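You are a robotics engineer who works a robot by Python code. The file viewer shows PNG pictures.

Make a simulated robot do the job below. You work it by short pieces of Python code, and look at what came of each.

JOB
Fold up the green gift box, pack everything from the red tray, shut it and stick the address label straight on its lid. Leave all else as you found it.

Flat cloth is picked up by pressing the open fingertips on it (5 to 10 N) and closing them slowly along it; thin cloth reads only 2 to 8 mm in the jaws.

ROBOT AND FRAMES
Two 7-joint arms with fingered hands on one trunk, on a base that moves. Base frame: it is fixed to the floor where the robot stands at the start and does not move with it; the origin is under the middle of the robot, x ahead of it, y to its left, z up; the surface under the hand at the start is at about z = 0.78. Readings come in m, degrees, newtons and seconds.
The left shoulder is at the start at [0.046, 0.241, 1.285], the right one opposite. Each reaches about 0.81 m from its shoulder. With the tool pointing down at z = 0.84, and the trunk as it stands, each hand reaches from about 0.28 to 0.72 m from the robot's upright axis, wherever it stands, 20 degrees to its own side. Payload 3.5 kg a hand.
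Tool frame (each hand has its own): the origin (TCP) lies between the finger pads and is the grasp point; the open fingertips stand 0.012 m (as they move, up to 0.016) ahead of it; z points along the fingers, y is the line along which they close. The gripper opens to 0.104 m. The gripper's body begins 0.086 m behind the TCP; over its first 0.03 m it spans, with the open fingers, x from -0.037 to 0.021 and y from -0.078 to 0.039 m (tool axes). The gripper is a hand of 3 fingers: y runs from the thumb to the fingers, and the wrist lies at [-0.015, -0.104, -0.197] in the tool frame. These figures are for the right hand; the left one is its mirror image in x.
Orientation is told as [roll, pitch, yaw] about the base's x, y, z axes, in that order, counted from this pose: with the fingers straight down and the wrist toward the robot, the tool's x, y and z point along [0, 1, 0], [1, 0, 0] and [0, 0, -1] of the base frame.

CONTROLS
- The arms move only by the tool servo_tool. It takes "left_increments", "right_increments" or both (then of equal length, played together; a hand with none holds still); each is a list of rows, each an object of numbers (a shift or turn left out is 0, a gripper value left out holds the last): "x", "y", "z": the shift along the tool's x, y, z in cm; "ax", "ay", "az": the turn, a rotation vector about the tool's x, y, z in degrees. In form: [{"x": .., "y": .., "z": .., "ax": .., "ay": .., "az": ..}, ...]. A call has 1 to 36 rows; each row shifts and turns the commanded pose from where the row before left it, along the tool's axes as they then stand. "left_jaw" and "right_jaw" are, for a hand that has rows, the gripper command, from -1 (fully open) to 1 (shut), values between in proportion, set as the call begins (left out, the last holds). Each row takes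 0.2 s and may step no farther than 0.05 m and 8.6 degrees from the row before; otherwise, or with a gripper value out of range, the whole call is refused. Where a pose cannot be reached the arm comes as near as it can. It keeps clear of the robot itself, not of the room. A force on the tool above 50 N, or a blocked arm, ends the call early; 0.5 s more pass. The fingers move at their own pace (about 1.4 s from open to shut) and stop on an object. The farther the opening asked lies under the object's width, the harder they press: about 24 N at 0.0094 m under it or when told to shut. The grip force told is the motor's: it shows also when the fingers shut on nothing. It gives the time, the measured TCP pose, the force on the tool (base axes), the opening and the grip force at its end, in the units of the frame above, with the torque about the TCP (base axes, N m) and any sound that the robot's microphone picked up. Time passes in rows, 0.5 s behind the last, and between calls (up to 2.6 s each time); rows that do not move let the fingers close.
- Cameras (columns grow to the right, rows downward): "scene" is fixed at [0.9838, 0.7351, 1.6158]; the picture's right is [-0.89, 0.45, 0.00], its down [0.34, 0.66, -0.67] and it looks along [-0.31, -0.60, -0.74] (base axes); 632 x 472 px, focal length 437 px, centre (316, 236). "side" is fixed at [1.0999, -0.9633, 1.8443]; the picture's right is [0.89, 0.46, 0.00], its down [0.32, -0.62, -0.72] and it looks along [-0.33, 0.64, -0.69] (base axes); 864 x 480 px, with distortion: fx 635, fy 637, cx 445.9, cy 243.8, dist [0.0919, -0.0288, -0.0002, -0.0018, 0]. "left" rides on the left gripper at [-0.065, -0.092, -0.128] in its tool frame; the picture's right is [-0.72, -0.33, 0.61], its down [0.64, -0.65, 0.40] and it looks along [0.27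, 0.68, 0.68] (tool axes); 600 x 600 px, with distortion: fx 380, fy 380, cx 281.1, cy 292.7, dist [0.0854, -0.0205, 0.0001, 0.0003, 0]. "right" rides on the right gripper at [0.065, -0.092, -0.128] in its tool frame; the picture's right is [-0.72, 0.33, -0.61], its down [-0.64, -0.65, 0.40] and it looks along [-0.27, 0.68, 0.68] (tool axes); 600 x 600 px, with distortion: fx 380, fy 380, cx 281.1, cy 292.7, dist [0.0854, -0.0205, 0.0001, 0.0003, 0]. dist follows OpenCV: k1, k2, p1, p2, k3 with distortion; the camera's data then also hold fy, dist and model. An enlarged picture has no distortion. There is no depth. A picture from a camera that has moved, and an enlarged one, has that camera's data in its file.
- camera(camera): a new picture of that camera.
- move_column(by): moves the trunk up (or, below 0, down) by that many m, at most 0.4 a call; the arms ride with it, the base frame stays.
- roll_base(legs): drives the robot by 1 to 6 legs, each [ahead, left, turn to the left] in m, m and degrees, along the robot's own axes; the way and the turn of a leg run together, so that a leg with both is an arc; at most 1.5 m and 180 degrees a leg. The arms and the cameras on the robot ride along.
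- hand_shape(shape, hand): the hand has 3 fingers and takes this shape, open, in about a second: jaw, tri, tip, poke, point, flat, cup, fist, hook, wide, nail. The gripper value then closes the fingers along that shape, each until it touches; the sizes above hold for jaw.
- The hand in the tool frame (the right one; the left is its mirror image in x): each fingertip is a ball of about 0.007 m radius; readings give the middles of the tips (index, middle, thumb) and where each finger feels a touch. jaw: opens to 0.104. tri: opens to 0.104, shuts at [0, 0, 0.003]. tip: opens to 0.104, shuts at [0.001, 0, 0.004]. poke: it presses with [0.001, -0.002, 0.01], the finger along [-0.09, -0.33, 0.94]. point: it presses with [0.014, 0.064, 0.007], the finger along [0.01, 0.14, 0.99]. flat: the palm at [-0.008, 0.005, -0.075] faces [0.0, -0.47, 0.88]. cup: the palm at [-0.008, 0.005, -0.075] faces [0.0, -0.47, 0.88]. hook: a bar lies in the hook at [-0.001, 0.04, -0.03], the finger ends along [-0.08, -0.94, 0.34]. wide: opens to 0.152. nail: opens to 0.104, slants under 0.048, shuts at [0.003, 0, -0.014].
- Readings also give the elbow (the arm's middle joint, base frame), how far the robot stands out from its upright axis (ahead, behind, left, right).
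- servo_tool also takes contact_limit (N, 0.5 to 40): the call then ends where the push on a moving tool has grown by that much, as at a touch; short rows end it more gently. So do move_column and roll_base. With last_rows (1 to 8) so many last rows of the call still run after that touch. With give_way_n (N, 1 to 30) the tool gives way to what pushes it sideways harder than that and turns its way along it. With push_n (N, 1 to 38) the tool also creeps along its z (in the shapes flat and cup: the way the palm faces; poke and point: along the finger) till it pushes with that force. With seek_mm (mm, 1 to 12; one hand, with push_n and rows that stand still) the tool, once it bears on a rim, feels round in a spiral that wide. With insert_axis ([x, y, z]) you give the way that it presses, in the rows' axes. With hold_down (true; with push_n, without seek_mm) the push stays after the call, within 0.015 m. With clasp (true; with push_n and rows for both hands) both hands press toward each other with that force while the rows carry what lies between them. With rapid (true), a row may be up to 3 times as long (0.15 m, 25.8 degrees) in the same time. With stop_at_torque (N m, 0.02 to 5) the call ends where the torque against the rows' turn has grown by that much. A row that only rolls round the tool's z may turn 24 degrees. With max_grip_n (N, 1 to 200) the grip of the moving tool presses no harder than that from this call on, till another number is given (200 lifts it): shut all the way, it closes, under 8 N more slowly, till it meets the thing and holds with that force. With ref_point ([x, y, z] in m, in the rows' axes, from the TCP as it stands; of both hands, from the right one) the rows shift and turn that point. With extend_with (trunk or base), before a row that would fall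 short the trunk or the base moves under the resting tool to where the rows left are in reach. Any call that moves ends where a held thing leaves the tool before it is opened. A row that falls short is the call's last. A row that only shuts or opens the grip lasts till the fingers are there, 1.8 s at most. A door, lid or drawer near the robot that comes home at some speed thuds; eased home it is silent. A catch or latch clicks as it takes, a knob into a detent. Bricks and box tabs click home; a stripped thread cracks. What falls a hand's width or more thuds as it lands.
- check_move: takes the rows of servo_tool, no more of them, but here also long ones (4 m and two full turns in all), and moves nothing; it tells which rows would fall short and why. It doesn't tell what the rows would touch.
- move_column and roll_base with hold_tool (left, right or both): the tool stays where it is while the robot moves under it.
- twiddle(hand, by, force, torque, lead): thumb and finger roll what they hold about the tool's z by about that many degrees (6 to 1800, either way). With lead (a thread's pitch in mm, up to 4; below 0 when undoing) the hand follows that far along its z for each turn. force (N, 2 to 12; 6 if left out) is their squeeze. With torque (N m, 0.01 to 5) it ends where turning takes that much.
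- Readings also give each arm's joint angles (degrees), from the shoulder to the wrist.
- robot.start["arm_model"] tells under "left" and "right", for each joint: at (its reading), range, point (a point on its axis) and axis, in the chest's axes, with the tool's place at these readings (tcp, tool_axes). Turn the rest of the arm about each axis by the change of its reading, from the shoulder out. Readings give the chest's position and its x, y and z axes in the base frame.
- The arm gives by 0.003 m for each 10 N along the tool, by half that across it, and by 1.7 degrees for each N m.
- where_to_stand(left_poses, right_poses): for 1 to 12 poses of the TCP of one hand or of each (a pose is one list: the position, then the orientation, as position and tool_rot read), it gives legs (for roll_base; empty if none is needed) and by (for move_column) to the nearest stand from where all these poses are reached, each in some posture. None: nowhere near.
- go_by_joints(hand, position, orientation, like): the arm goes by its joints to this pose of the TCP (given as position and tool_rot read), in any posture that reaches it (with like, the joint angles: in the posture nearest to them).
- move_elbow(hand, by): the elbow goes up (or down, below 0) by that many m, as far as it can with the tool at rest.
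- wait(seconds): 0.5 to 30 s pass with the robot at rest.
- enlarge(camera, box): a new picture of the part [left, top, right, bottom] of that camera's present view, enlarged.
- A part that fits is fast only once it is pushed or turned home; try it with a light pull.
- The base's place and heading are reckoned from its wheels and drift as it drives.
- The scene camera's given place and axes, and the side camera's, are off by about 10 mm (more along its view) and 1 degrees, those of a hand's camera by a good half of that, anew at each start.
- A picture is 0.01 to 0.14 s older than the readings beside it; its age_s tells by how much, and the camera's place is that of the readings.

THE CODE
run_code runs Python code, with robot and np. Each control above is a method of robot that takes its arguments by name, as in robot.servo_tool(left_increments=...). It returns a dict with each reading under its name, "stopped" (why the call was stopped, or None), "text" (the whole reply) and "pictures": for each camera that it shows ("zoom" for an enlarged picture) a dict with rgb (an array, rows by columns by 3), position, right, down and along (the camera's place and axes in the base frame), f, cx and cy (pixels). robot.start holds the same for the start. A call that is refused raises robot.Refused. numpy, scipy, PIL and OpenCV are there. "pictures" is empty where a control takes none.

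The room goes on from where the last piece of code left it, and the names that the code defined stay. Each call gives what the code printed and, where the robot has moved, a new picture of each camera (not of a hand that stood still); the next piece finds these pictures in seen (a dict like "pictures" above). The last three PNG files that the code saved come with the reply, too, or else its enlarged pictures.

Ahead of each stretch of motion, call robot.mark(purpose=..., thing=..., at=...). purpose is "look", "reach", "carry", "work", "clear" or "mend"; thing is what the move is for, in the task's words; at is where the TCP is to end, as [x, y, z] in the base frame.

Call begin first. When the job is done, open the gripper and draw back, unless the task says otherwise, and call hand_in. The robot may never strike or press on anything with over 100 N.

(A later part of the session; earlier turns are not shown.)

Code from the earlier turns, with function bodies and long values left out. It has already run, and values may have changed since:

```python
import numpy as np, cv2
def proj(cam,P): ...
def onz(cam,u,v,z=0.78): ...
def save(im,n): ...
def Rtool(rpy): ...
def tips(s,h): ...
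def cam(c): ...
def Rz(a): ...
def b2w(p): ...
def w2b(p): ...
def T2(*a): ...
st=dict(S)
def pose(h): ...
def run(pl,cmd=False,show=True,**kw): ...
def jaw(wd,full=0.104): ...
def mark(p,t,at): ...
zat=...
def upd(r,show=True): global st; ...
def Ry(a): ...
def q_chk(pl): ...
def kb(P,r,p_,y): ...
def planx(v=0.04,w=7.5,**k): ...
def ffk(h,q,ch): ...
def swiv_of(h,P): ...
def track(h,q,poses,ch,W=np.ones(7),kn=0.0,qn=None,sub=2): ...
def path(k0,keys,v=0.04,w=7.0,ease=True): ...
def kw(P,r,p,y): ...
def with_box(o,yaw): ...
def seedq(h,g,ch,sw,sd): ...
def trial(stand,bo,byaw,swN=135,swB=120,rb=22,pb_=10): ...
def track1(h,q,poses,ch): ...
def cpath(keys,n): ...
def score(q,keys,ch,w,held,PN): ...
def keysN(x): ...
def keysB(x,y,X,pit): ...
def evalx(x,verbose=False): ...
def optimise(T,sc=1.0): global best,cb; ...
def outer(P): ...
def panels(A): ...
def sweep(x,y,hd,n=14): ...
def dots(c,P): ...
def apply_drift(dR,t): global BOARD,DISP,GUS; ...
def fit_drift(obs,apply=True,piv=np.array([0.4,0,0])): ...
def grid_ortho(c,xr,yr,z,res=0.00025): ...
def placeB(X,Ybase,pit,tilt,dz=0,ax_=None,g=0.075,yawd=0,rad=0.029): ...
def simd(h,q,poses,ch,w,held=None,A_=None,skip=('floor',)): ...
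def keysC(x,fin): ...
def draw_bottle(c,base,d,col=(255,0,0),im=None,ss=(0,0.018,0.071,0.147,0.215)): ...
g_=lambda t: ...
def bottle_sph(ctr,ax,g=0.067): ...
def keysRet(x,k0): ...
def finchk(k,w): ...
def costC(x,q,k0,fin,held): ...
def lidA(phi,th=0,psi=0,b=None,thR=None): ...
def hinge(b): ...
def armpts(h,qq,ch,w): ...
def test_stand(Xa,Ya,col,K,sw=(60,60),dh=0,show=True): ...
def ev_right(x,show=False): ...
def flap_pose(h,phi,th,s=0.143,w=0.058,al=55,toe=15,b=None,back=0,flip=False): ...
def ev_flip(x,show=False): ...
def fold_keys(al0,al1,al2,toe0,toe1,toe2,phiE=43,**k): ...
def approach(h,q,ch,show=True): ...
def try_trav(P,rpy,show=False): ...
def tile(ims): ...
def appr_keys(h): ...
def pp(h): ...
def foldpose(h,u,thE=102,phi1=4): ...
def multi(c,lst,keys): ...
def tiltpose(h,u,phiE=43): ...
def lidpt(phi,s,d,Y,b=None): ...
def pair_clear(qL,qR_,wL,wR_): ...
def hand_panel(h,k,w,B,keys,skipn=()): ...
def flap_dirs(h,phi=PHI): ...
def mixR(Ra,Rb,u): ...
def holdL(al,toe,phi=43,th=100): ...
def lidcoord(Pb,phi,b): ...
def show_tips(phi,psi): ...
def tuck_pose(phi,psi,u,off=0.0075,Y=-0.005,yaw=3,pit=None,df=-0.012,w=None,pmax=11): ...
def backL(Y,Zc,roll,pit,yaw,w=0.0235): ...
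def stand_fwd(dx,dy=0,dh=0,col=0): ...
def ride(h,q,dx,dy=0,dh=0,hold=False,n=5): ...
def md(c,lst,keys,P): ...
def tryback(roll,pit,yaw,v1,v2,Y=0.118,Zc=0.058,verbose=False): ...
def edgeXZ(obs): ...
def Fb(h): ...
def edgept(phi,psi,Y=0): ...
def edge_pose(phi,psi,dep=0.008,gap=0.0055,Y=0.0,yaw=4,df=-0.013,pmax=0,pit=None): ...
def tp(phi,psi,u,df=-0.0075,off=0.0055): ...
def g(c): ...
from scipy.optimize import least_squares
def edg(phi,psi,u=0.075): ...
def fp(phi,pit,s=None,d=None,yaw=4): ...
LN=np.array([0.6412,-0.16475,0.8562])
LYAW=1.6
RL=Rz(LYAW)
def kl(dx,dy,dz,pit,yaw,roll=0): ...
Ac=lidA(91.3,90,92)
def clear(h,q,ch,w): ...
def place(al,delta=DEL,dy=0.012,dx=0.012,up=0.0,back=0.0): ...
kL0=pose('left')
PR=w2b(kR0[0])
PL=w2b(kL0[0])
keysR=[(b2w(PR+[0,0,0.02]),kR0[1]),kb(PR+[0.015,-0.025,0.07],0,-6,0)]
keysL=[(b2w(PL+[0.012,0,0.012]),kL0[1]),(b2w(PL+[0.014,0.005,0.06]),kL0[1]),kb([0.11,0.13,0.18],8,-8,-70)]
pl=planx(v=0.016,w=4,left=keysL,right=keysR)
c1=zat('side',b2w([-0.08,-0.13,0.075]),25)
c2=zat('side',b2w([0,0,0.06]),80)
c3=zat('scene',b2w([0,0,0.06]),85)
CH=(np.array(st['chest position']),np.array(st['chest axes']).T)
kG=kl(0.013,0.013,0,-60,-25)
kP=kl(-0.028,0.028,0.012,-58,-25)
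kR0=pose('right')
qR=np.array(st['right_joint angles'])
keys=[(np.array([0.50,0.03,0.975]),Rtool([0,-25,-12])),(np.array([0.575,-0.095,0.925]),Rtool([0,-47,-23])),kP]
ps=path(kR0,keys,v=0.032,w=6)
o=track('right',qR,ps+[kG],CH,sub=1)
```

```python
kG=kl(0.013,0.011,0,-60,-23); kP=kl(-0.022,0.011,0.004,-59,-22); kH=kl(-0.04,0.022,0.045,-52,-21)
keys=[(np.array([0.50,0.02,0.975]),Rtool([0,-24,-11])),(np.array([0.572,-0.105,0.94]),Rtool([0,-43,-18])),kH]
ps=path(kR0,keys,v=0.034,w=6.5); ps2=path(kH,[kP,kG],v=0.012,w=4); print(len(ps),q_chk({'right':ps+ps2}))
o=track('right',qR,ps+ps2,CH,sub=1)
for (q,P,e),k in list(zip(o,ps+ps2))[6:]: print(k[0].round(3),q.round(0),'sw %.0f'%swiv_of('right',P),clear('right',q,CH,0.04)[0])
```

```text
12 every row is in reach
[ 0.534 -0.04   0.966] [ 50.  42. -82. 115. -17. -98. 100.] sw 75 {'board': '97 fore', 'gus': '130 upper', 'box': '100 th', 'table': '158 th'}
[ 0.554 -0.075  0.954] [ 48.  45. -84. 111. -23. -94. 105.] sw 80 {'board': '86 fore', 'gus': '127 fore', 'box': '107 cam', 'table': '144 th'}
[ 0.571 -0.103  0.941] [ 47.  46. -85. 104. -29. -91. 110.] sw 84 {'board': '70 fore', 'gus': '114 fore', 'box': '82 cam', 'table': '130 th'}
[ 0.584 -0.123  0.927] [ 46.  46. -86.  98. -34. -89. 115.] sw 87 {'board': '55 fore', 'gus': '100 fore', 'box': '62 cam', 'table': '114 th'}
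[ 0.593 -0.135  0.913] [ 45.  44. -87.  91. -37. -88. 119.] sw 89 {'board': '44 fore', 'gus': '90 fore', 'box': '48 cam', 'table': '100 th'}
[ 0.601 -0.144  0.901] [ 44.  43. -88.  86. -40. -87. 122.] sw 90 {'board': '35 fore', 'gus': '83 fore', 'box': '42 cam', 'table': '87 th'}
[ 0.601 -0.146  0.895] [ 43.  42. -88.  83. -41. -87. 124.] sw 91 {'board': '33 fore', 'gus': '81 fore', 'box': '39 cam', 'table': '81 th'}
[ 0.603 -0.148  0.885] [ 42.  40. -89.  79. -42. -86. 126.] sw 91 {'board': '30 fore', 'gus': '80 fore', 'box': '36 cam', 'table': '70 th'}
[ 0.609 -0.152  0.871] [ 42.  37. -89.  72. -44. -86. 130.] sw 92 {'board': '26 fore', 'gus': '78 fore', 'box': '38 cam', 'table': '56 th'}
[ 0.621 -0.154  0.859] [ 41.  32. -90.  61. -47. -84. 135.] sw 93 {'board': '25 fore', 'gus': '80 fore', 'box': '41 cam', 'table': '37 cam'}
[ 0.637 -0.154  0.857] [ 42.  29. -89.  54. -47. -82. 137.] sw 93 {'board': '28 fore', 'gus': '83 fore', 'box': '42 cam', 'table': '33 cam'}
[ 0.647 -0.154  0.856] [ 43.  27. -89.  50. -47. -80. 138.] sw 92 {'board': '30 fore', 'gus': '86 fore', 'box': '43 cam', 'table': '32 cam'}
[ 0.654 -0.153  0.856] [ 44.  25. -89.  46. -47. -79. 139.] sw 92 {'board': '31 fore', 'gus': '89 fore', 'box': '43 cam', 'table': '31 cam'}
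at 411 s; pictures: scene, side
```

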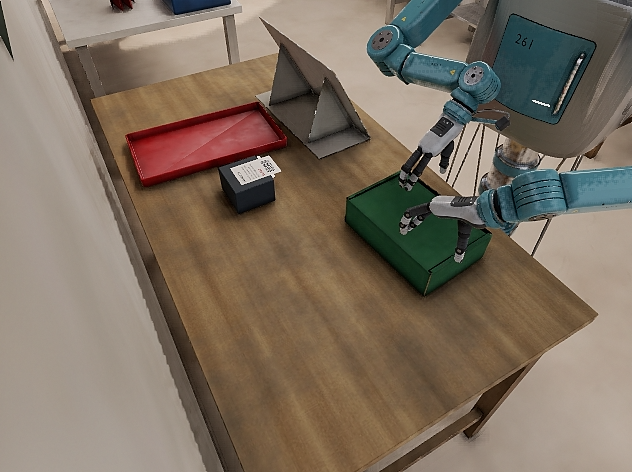

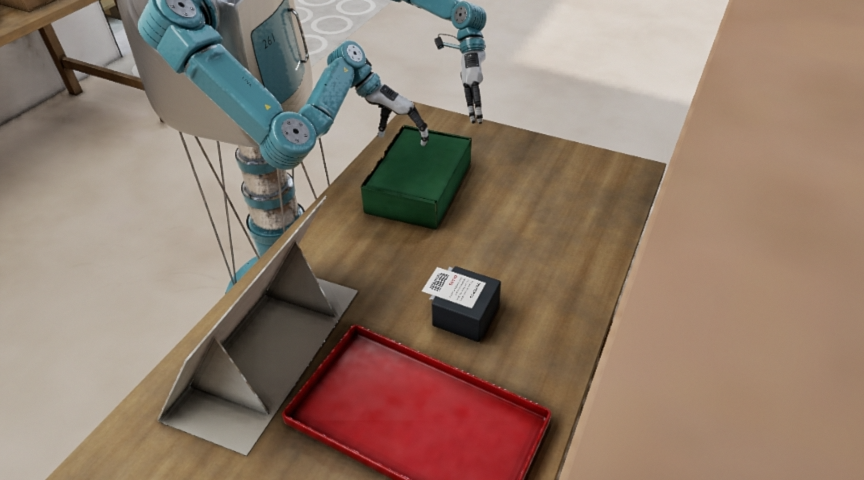

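```python
kH=kl(-0.04,0.028,0.05,-51,-22)
keys=[(np.array([0.50,0.02,0.975]),Rtool([0,-24,-11])),(np.array([0.572,-0.100,0.942]),Rtool([0,-42,-18])),kH]
ps=path(kR0,keys,v=0.034,w=6.5)
mark('reach','address label',kG[0])
r=run({'right':ps},right_jaw=jaw(0.034))
CH=(np.array(st['chest position']),np.array(st['chest axes']).T); qR=np.array(st['right_joint angles'])
print(clear('right',qR,CH,0.034),swiv_of('right',ffk('right',qR,CH)[2]),st['right_elbow'],ffk('right',qR,CH)[2][3],st['right_fingertips'])
LC=np.array([LN+RL@np.array(v) for v in([0,0.038,0],[0,-0.038,0],[0.1135,-0.038,0.0008],[0.1135,0.038,0.0008])])
Pm=(LN+pose('right')[0])/2
cS=zat('side',Pm,60); cC=zat('scene',Pm,50); cr=cam('right')
PP=np.vstack([LC,tips(st,'right')])
save(dots(cS,PP),'a.png'); save(dots(cC,PP),'b.png'); save(dots(cr,PP),'c.png')
```

```text
t 413.9 stopped: None
  left [0.522, 0.3248, 0.9629] box [0.1096 0.1311 0.1786] [8.2, -8.2, -62.4] F [0.1, 0.2, -0.5] w 0.0978 g 0.0 q [62.8, 30.7, -63.4, 70.7, 91.2, -52.5, -54.2]
  right [0.5992, -0.1346, 0.9074] box [ 0.1236 -0.3345  0.1231] [-0.1, -51.1, -20.3] F [-0.6, 0.0, 0.5] w 0.0337 g 0.1 q [43.9, 41.9, -86.5, 87.6, -38.2, -88.3, 119.6]
   right joints allow a turn about the tool's z of [150.0, -120.0]
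({'board': '42 fore', 'gus': '88 fore', 'box': '40 cam', 'table': '97 th'}, np.float64(0.4586720339700244)) 87.5389189429584 [0.2819, -0.2803, 1.1019] [ 0.28261402 -0.28099119  1.10421607] [[0.0057, 0.0234, 0.0041], [-0.0109, 0.0239, 0.0033], [-0.0002, -0.0247, 0.0028]]
at 414 s; pictures: scene, right, side, a.png, b.png, c.png
```

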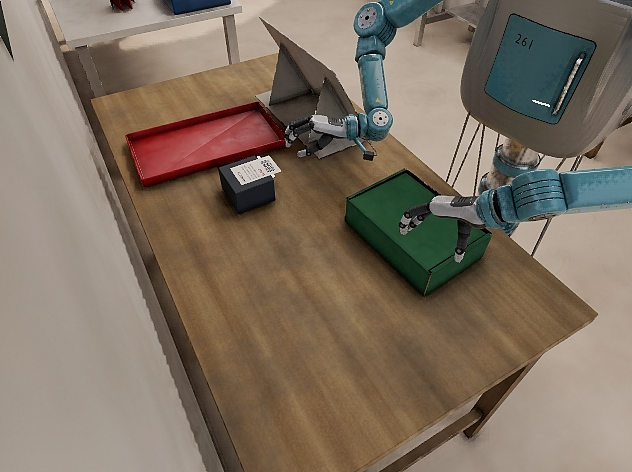

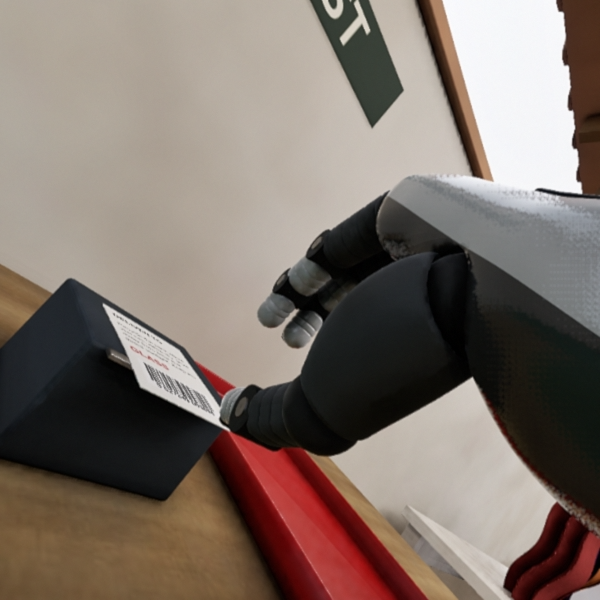

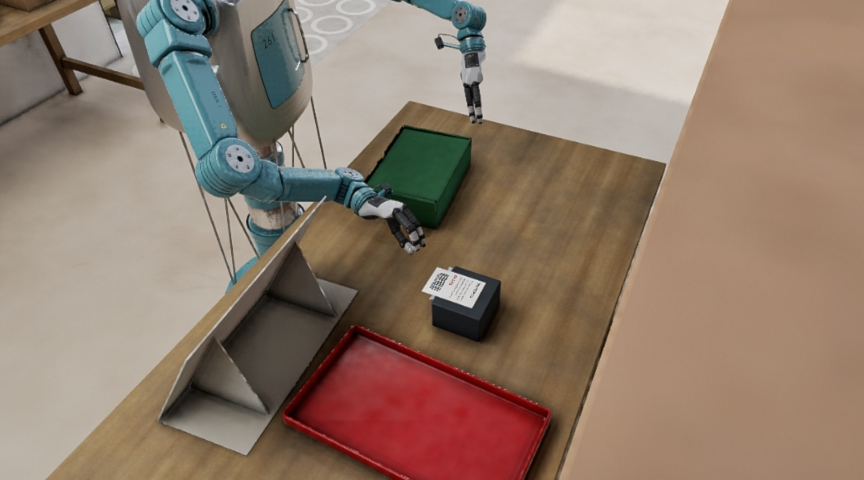

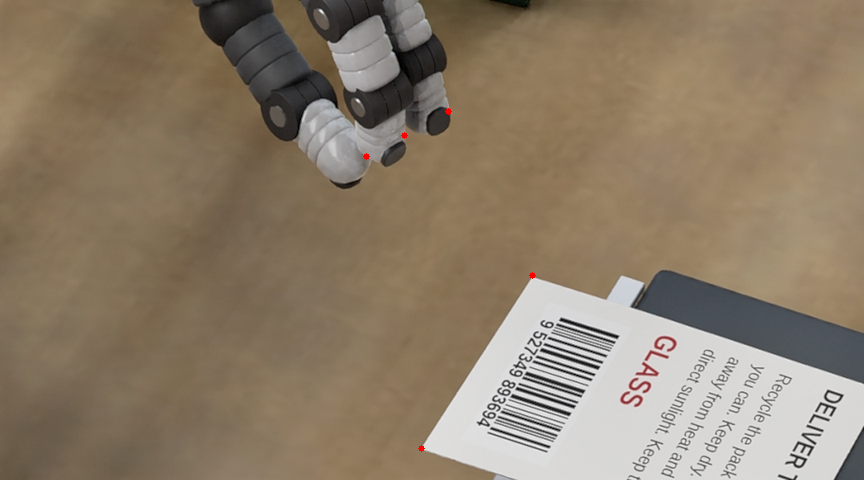

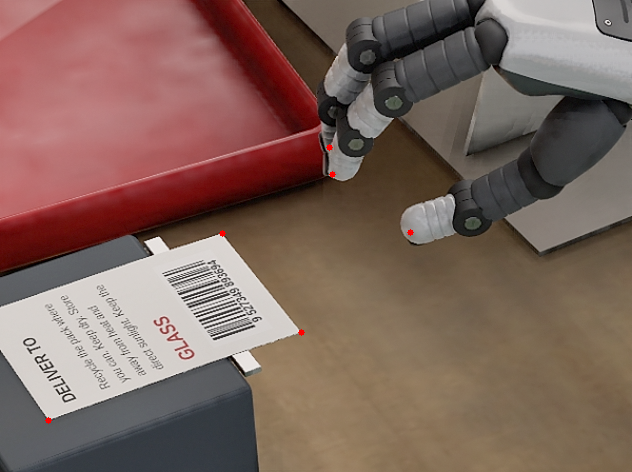

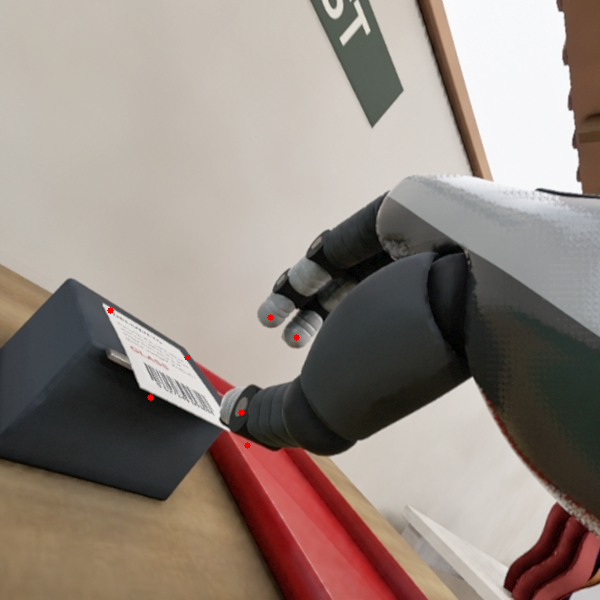

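```python
Tp=tips(st,'right')
for nm,i,a,b_ in(('th',2,(342,159),(418,222)),('idx',0,(427,113),(345,165))): print(nm,Tp[i]-T2((cS,*a),(cC,*b_)))
zr=zat('right',LC.mean(0)+[-0.02,0,0],90); save(dots(zr,LC),'a.png')
uv=np.array([(141,388),(229,431),(183,348),(103,303)])
s=least_squares(lambda x:(proj(cr,LC+x)-uv).ravel(),[0,0,0]); print(s.x,s.fun.round(1))
```

```text
th [ 0.00580773  0.00439067 -0.00020492]
idx [0.00614452 0.0028164  0.00017506]
[ 0.01745624 -0.00027154 -0.00283746] [-1.9 -4.   3.7  0.8 -3.9  3.1  1.6  2.2]
at 414 s; pictures: a.png
```

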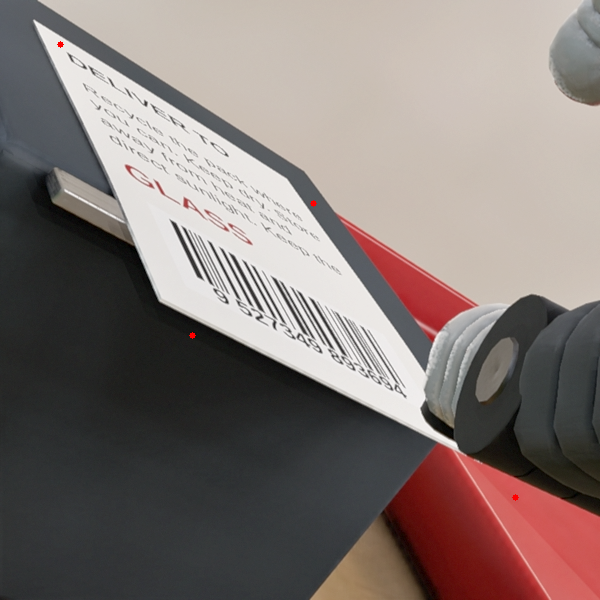

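```python
uv=np.array([(161,303),(287,177),(33,19)]); C3=LC[[0,2,3]]
s=least_squares(lambda x:(proj(zr,C3+x)-uv).ravel(),[0,0,0]); print(s.x,s.fun.round(1))
print((proj(zr,C3+[0.006,0.0036,0])-uv).round(1), zr['f'])
s=least_squares(lambda x:np.r_[(proj(zr,C3+x)-uv).ravel()/6,(x-[0.006,0.0036,0])/0.002],[0,0,0]); print(s.x,s.fun.round(1))
dL=s.x
```

```text
[0.00281337 0.00677579 0.00107852] [-4.9 -3.   6.2  5.5  1.9 -0.2]
[[2.8 0.7]
 [8.8 9.2]
 [9.  6.7]] 1290.2
[0.00622512 0.00492948 0.00007073] [-0.7 -0.7  0.8  1.   0.6  0.5  0.1  0.7  0. ]
at 414 s; pictures: none, as the robot has not moved
```

```python
LN=LN+np.array([0.0062,0.0043,0]); LC=LC+np.array([0.0062,0.0043,0])
kG=kl(0.013,0.010,0,-60,-23); kP=kl(-0.016,0.011,0.003,-59,-22.5)
ps=path(pose('right'),[kP,kG],v=0.014,w=4); print(len(ps),q_chk({'right':ps}))
o=track('right',qR,ps,CH,sub=1)
for (q,P,e),k in zip(o,ps):
    th=RL.T@(k[0]+k[1]@np.array([0,-0.0247,0.0028])-LN); print(k[0].round(3),'thumb',th.round(3),clear('right',q,CH,0.034))
```

```text
7 every row is in reach
[ 0.601 -0.137  0.9  ] thumb [-0.058  0.03   0.023] ({'board': '39 fore', 'gus': '86 fore', 'box': '35 cam', 'table': '89 th'}, np.float64(0.46694616973165565))
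[ 0.604 -0.14   0.89 ] thumb [-0.055  0.026  0.012] ({'board': '35 fore', 'gus': '84 fore', 'box': '30 cam', 'table': '78 th'}, np.float64(0.47981159322435857))
[ 0.611 -0.145  0.875] thumb [-0.047  0.021 -0.003] ({'board': '30 fore', 'gus': '81 fore', 'box': '30 cam', 'table': '63 th'}, np.float64(0.5004505047454403))
[ 0.625 -0.149  0.862] thumb [-0.032  0.016 -0.017] ({'board': '28 fore', 'gus': '82 fore', 'box': '36 cam', 'table': '43 cam'}, np.float64(0.5266081627509795))
[ 0.641 -0.15   0.857] thumb [-0.015  0.015 -0.021] ({'board': '31 fore', 'gus': '86 fore', 'box': '38 cam', 'table': '34 cam'}, np.float64(0.5450305170154593))
[ 0.653 -0.15   0.856] thumb [-0.004  0.014 -0.023] ({'board': '33 fore', 'gus': '90 fore', 'box': '40 cam', 'table': '32 cam'}, np.float64(0.5544980070733363))
[ 0.66  -0.15   0.856] thumb [ 0.004  0.014 -0.023] ({'board': '35 fore', 'gus': '94 fore', 'box': '40 cam', 'table': '31 cam'}, np.float64(0.560148724826882))
at 414 s; pictures: scene, side
```

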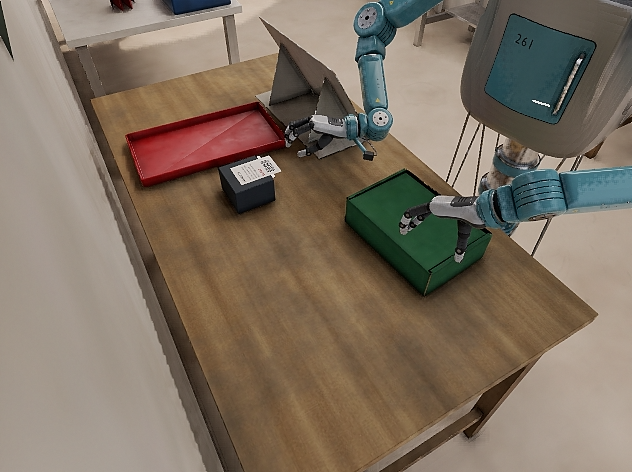

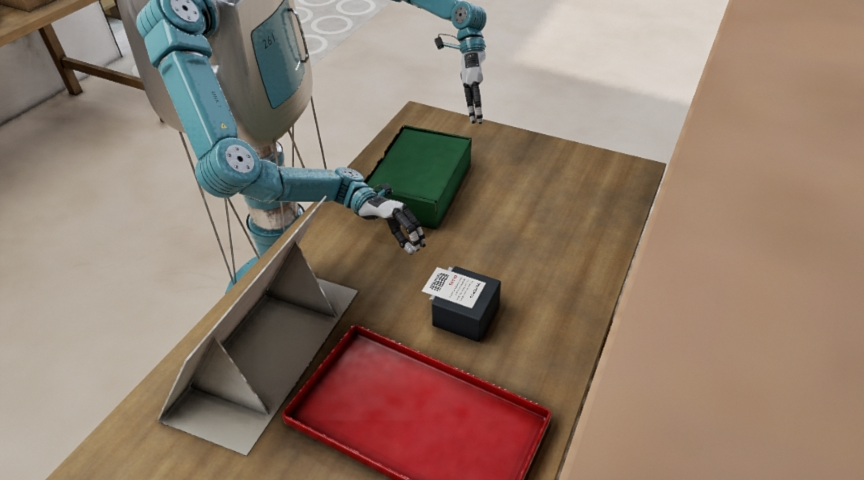

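```python
mark('reach','address label',kG[0])
r=run({'right':ps})
CH=(np.array(st['chest position']),np.array(st['chest axes']).T); qR=np.array(st['right_joint angles'])
print(clear('right',qR,CH,0.034)); print((tips(st,'right')-LN)@RL)
Pm=LN+[0.01,0,0]
cS=zat('side',Pm,45); cC=zat('scene',Pm,40); zr=zat('right',Pm,130)
save(dots(cS,tips(st,'right')),'a.png'); save(dots(cC,tips(st,'right')),'b.png'); save(dots(zr,np.vstack([LC,tips(st,'right')])),'c.png')
```

```text
t 415.8 stopped: None
  left [0.522, 0.3249, 0.963] box [0.1096 0.1312 0.1787] [8.2, -8.2, -62.4] F [0.2, 0.3, -0.8] w 0.0978 g 0.0 q [62.8, 30.7, -63.4, 70.8, 91.2, -52.6, -54.1]
  right [0.6601, -0.1511, 0.858] box [ 0.1817 -0.3591  0.0737] [0.0, -60.0, -21.5] F [-0.4, 0.2, 0.0] w 0.0337 g 0.1 q [44.1, 24.4, -88.6, 45.3, -46.7, -77.7, 138.8]
   right joints allow a turn about the tool's z of [50.0, -130.0]
({'board': '33 fore', 'gus': '91 fore', 'box': '41 cam', 'table': '34 cam'}, np.float64(0.557504887718199))
[[ 0.02922036  0.00825132  0.02001499]
 [ 0.02230025 -0.00684399  0.02084801]
 [ 0.0037483   0.01270178 -0.02099083]]
at 416 s; pictures: scene, right, side, a.png, b.png, c.png
```

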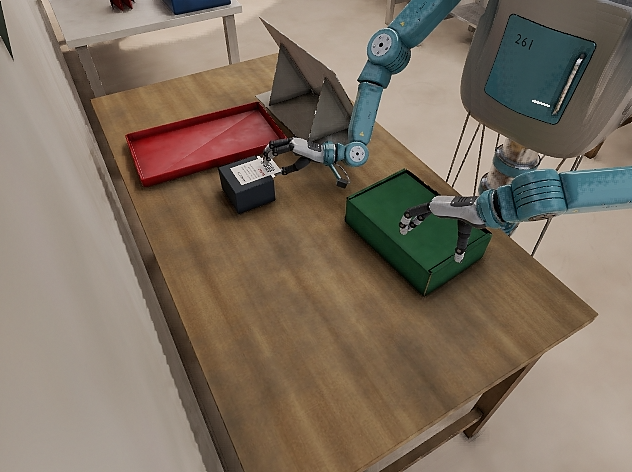

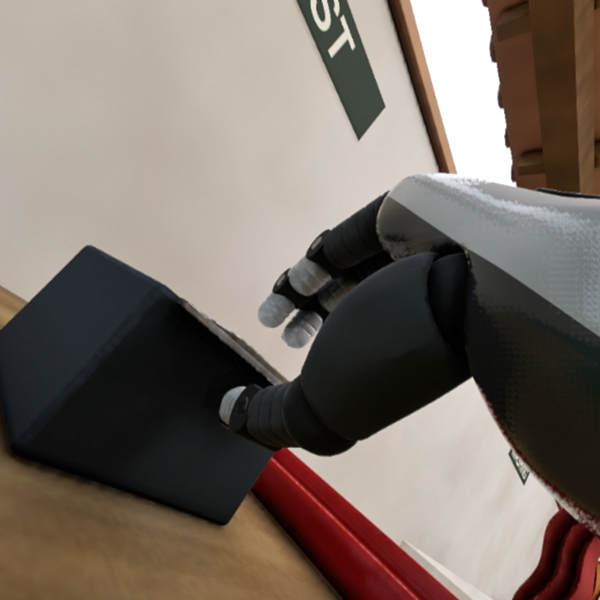

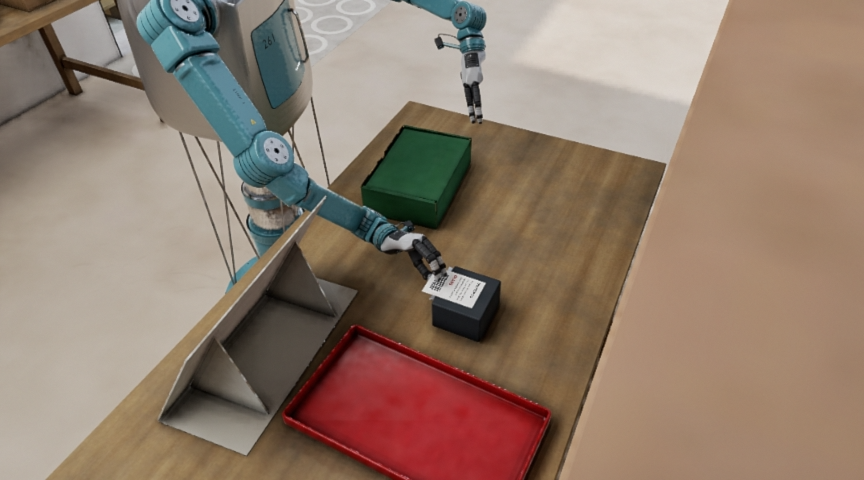

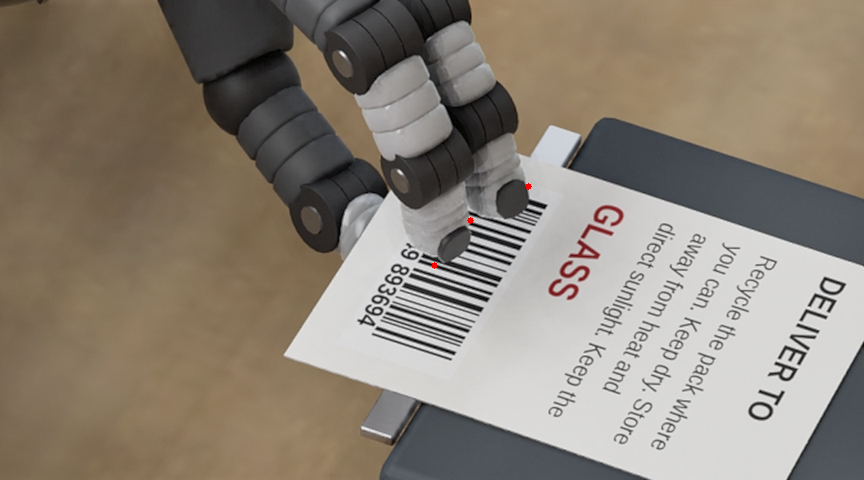

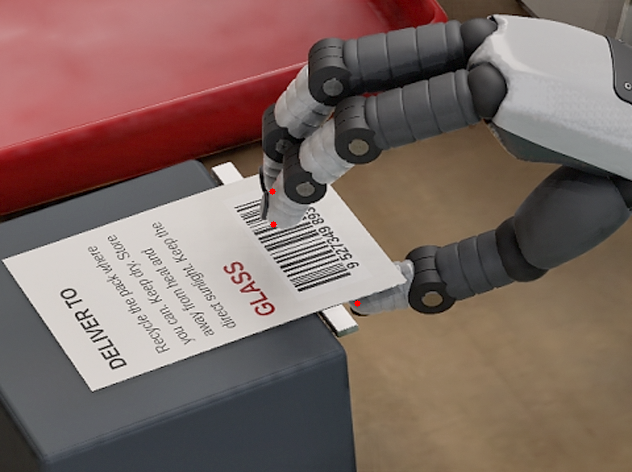

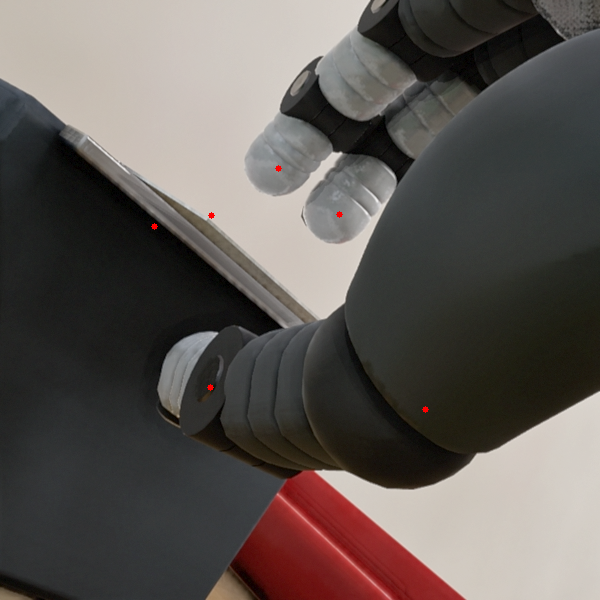

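```python
mark('reach','address label',pose('right')[0])
r=upd(robot.servo_tool(right_increments=[{}]*2,right_jaw=1,max_grip_n=8))
print((tips(st,'right')-LN)@RL, st['right_fingertips'], r.get('heard'))
cS=zat('side',Pm+[0.03,0,0],55); cC=zat('scene',Pm+[0.03,0,0],45); zr=zat('right',Pm,130)
save(cS['rgb'],'a.png'); save(cC['rgb'],'b.png'); save(g(zr),'c.png')
```

```text
t 417.7 stopped: None
  left [0.5218, 0.3251, 0.9629] box [0.1094 0.1315 0.1786] [8.2, -8.0, -62.4] F [-0.1, 0.3, -0.1] w 0.0978 g 0.1 q [62.8, 30.7, -63.4, 70.8, 91.2, -52.6, -54.1]
  right [0.6613, -0.1521, 0.8594] box [ 0.1827 -0.3603  0.0751] [-0.1, -60.3, -21.3] F [1.0, -0.7, 2.9] w 0.0011 g 8.0 q [44.2, 24.5, -88.6, 45.3, -46.8, -77.8, 138.8]
   left_mean force [0.01, -0.02, 0.07]
   right_mean force [-0.09, -0.07, 0.85]
   right_touch [[0.0068, 0.0017, 0.0058], [-0.0137, 0.0045, 0.0099], [0.0009, -0.0046, -0.0078]]
   right joints allow a turn about the tool's z of [50.0, -130.0]
[[ 0.02247957  0.01050146  0.00605321]
 [ 0.0166298  -0.00569907  0.00771848]
 [ 0.01163343  0.00857558 -0.00387162]] [[0.0056, 0.0058, 0.0044], [-0.0116, 0.0077, 0.0044], [-0.0004, -0.0074, 0.0013]] None
at 418 s; pictures: scene, right, side, a.png, b.png, c.png
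```

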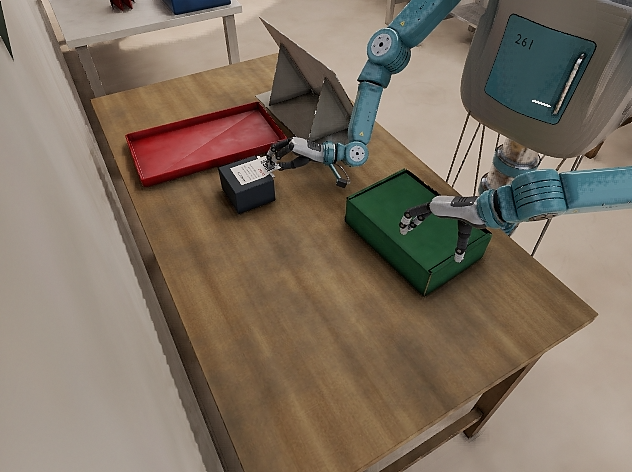

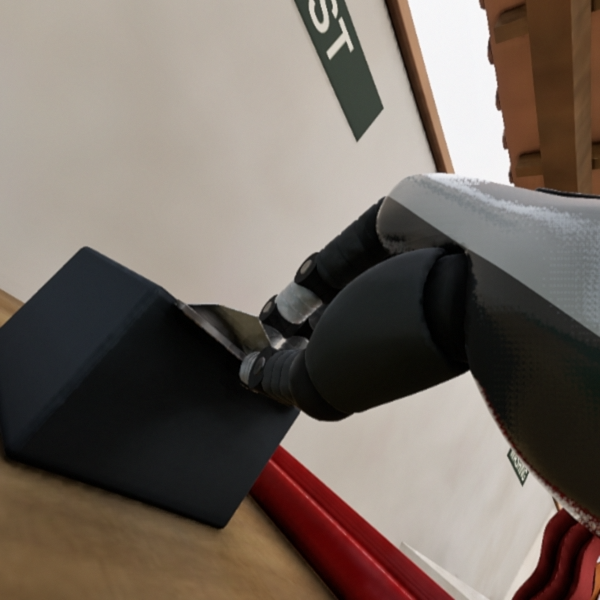

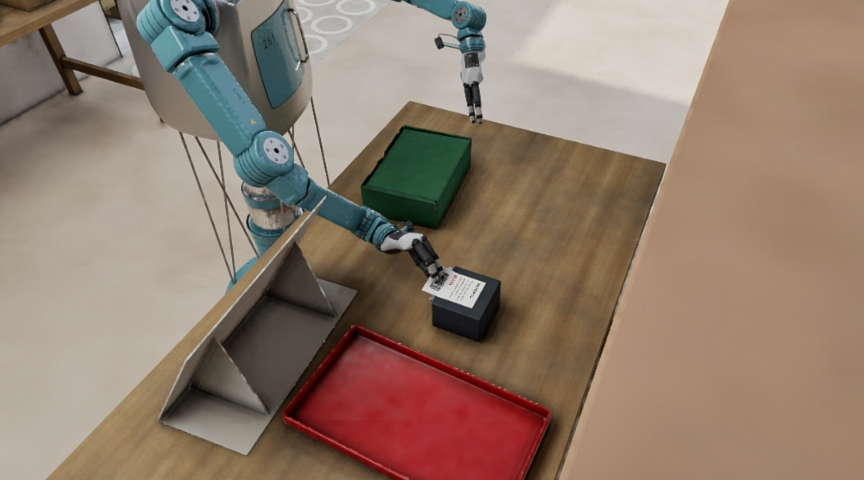

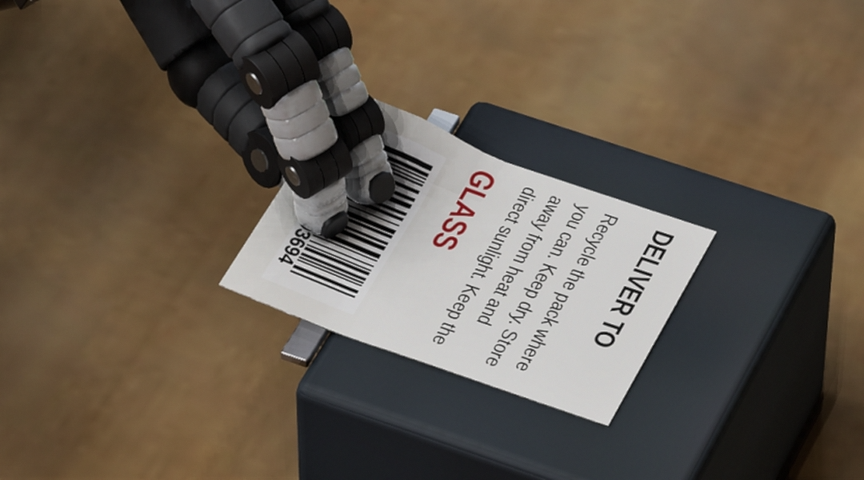

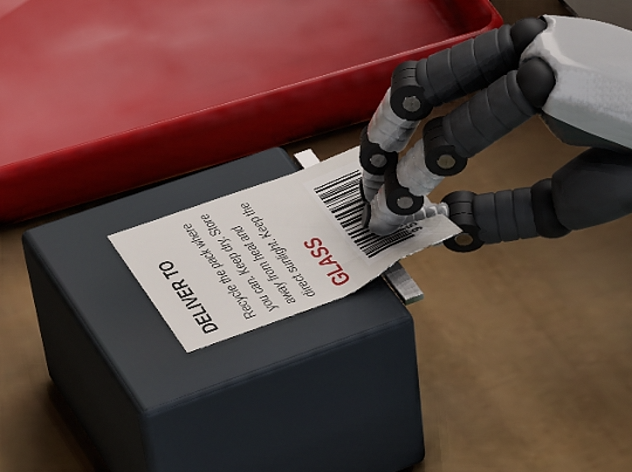

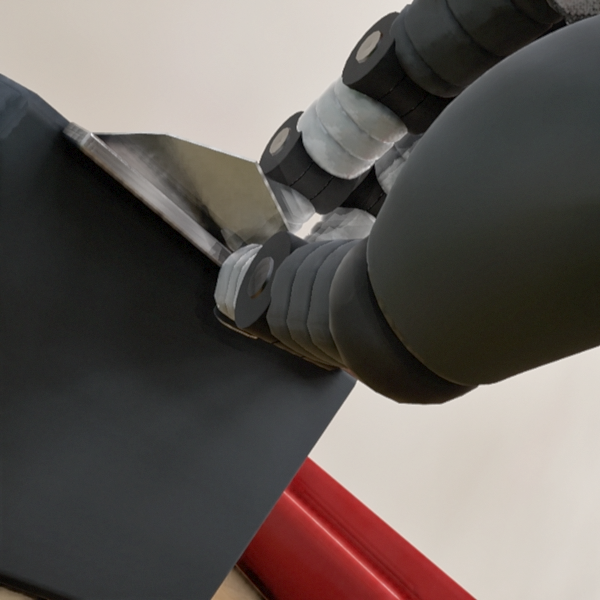

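```python
DEL=23.
def Rhold(yaw,al,delta=None): return Rz(yaw)@Ry(al)@Rz(-(DEL if delta is None else delta))@Rtool([0,-90,0])
k0=pose('right'); P0_=k0[0]
keys=[(P0_+RL@[0.005,0,0.016],mixR(k0[1],Rhold(LYAW,40),0.35)),(P0_+RL@[0.015,0,0.040],mixR(k0[1],Rhold(LYAW,42),0.8)),(P0_+RL@[0.028,0,0.072],Rhold(LYAW,45))]
ps=path(k0,keys,v=0.008,w=3,ease=False); print(len(ps),q_chk({'right':ps}))
o=track('right',qR,ps,CH,sub=1)
for (q,P,e),k in zip(o,ps): print(k[0].round(3),q.round(0),clear('right',q,CH,0.0))
```

```text
10 every row is in reach
[ 0.663 -0.152  0.867] [ 45.  27. -89.  50. -46. -77. 134.] ({'board': '26 fore', 'gus': '83 fore', 'box': '45 cam', 'table': '41 cam'}, np.float64(0.5501034535312954))
[ 0.666 -0.152  0.874] [ 46.  30. -89.  55. -44. -76. 130.] ({'board': '22 fore', 'gus': '77 fore', 'box': '47 cam', 'table': '50 cam'}, np.float64(0.542035047552657))
[ 0.669 -0.152  0.881] [ 47.  32. -89.  59. -43. -75. 125.] ({'board': '18 fore', 'gus': '73 fore', 'box': '49 cam', 'table': '59 cam'}, np.float64(0.5339474281973206))
[ 0.672 -0.152  0.889] [ 49.  34. -89.  62. -41. -74. 121.] ({'board': '15 fore', 'gus': '71 fore', 'box': '51 cam', 'table': '68 cam'}, np.float64(0.5264496739258))
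[ 0.675 -0.152  0.896] [ 50.  35. -89.  65. -39. -73. 117.] ({'board': '12 fore', 'gus': '70 fore', 'box': '54 cam', 'table': '77 cam'}, np.float64(0.5198388754900101))
[ 0.678 -0.152  0.903] [ 51.  37. -88.  68. -37. -72. 114.] ({'board': '10 fore', 'gus': '71 fore', 'box': '58 cam', 'table': '87 cam'}, np.float64(0.514055754261226))
[ 0.681 -0.152  0.91 ] [ 52.  38. -88.  70. -35. -71. 111.] ({'board': '9 fore', 'gus': '73 fore', 'box': '62 cam', 'table': '96 cam'}, np.float64(0.5089969974069697))
[ 0.683 -0.151  0.917] [ 53.  39. -88.  71. -33. -71. 108.] ({'board': '7 fore', 'gus': '75 fore', 'box': '67 cam', 'table': '106 cam'}, np.float64(0.5044841000215508))
[ 0.686 -0.151  0.924] [ 54.  40. -88.  73. -31. -70. 105.] ({'board': '6 fore', 'gus': '79 fore', 'box': '72 cam', 'table': '115 cam'}, np.float64(0.500424932636199))
[ 0.689 -0.151  0.931] [ 55.  41. -87.  74. -30. -69. 103.] ({'board': '6 fore', 'gus': '83 fore', 'box': '78 cam', 'table': '124 cam'}, np.float64(0.4967666848259529))
at 418 s; pictures: scene, side
```

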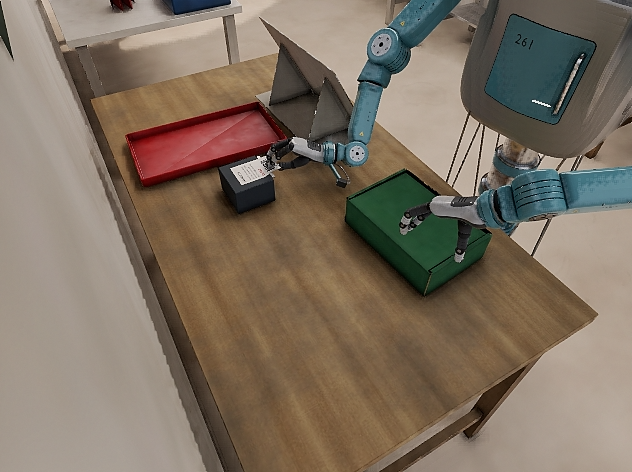

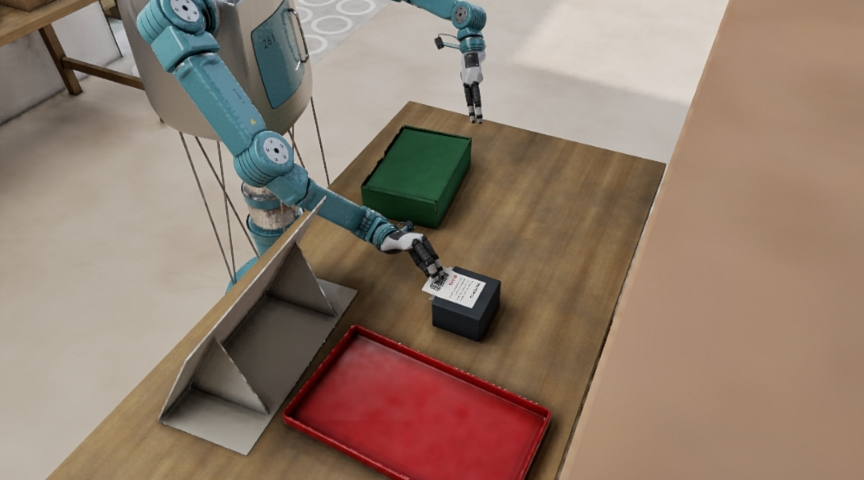

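```python
for nm_,Re,dy in(('same',k0[1],0.0),('same+',k0[1],0.008),('p54',Rtool([0,-54,-24]),0.008),('half',mixR(k0[1],Rhold(LYAW-6,33),1.0),0.008)):
    keys=[(P0_+RL@[0.005,dy*0.1,0.016],mixR(k0[1],Re,0.3)),(P0_+RL@[0.015,dy*0.45,0.040],mixR(k0[1],Re,0.7)),(P0_+RL@[0.028,dy,0.072],Re)]
    ps=path(k0,keys,v=0.008,w=3,ease=False); o=track('right',qR,ps,CH,sub=1)
    print(nm_,[clear('right',q,CH,0.0)[0]['board'][:2] for q,P,e in o],o[-1][0].round(0))
```

```text
same ['29', '27', '25', '23', '22', '20', '19', '18', '17', '16'] [ 50.  33. -86.  62. -43. -78. 127.]
same+ ['30', '27', '26', '24', '23', '22', '22', '21', '20', '20'] [ 50.  32. -86.  62. -43. -79. 127.]
p54 ['29', '27', '25', '24', '24', '23', '23', '22', '22', '22'] [ 51.  34. -83.  66. -36. -78. 120.]
half ['30', '29', '28', '27', '27', '26', '26', '26', '26', '26'] [ 52.  31. -87.  62. -40. -79. 113.]
at 418 s; pictures: none, as the robot has not moved
```

```python
Re=Rhold(LYAW-4.5,33); dy=0.006
keys=[(P0_+RL@[0.005,dy*0.1,0.016],mixR(k0[1],Re,0.3)),(P0_+RL@[0.015,dy*0.45,0.040],mixR(k0[1],Re,0.7)),(P0_+RL@[0.028,dy,0.072],Re)]
ps=path(k0,keys,v=0.008,w=3,ease=False)
mark('work','address label',ps[-1][0])
r=run({'right':ps},contact_limit=6,max_grip_n=12)
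print(st['right_fingertips'], r.get('heard'))
Pm=pose('right')[0]+[0.03,0,-0.03]
cS=zat('side',Pm,65); cC=zat('scene',Pm,55); zr=cam('right')
save(cS['rgb'],'a.png'); save(cC['rgb'],'b.png')
```

```text
t 421.9 stopped: None
  left [0.522, 0.3249, 0.9629] box [0.1096 0.1312 0.1786] [8.1, -8.1, -62.5] F [-0.2, 0.3, -0.2] w 0.0978 g 0.0 q [62.8, 30.7, -63.4, 70.7, 91.2, -52.5, -54.2]
  right [0.69, -0.1462, 0.9273] box [ 0.2119 -0.3583  0.143 ] [-22.7, -57.2, -3.2] F [-0.4, 0.1, 0.9] w 0.0012 g 12.1 q [52.2, 31.9, -88.7, 61.8, -39.9, -78.5, 114.7]
   right_touch [[0.0058, -0.0012, 0.002], [-0.0109, -0.001, 0.0031], [0.0002, -0.0009, 0.0017]]
   right joints allow a turn about the tool's z of [60.0, -110.0]
[[0.0057, 0.003, 0.0031], [-0.0111, 0.0044, 0.0042], [-0.0004, -0.0045, 0.0015]] None
at 422 s; pictures: scene, right, side, a.png, b.png
```

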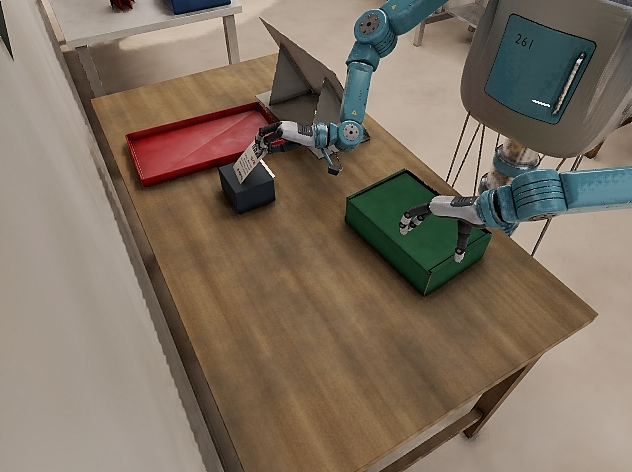

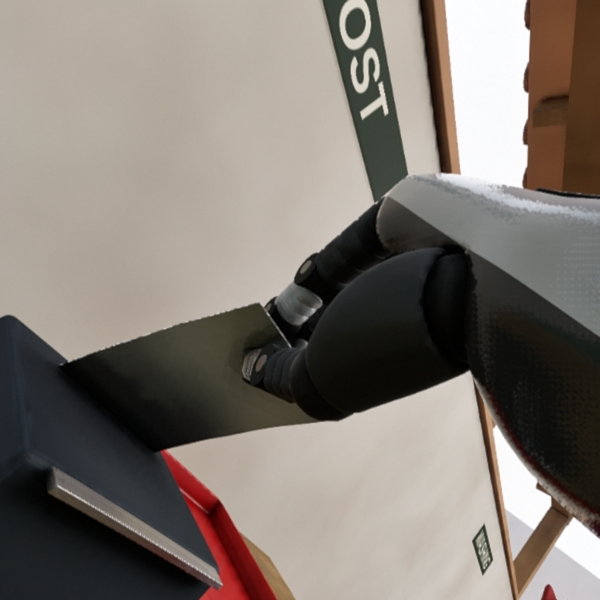

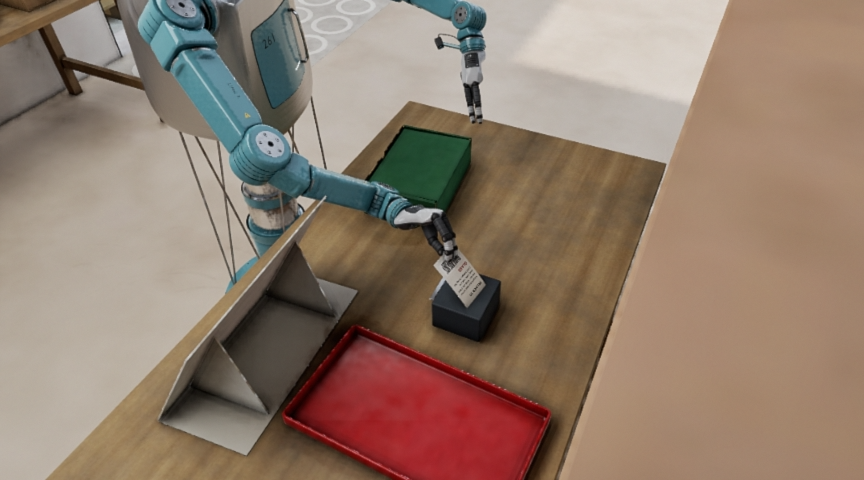

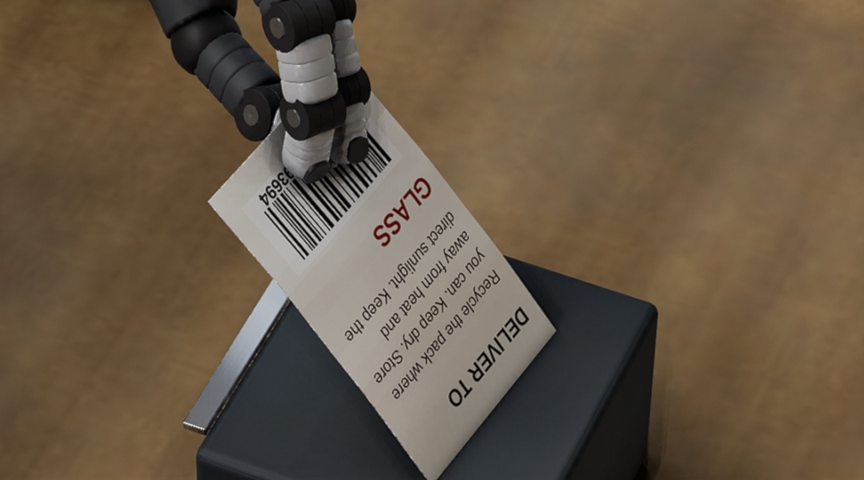

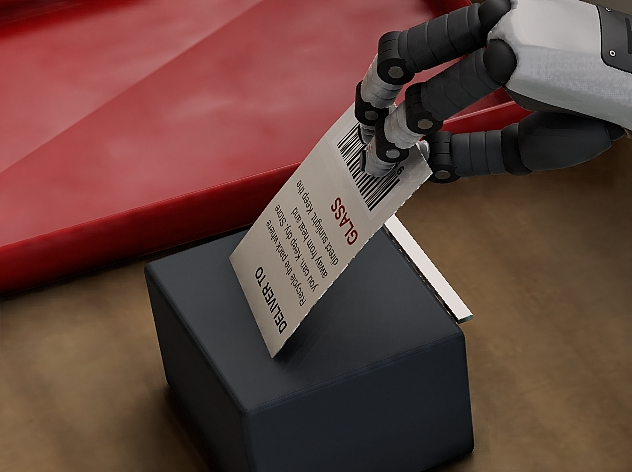

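```python
cS2=zat('side',Pm+[0,0,-0.01],65)
FLp=T2((cS,556,331),(cC,273,358)); print('FL',FLp); print('FR ray',onz(cC,229,257,0.8565) if True else '')
print('NL',T2((cS,372,93),(cC,432,170)))
save(cS2['rgb'],'a.png')
zr=zat('right',FLp+[0.006,-0.03,0],90); save(g(zr),'b.png')
```

```text
FL [ 0.75518812 -0.12835816  0.85668337]
FR ray [ 0.74694695 -0.20411116  0.8565    ]
NL [ 0.6807756  -0.12293165  0.93131401]
at 422 s; pictures: a.png, b.png
```

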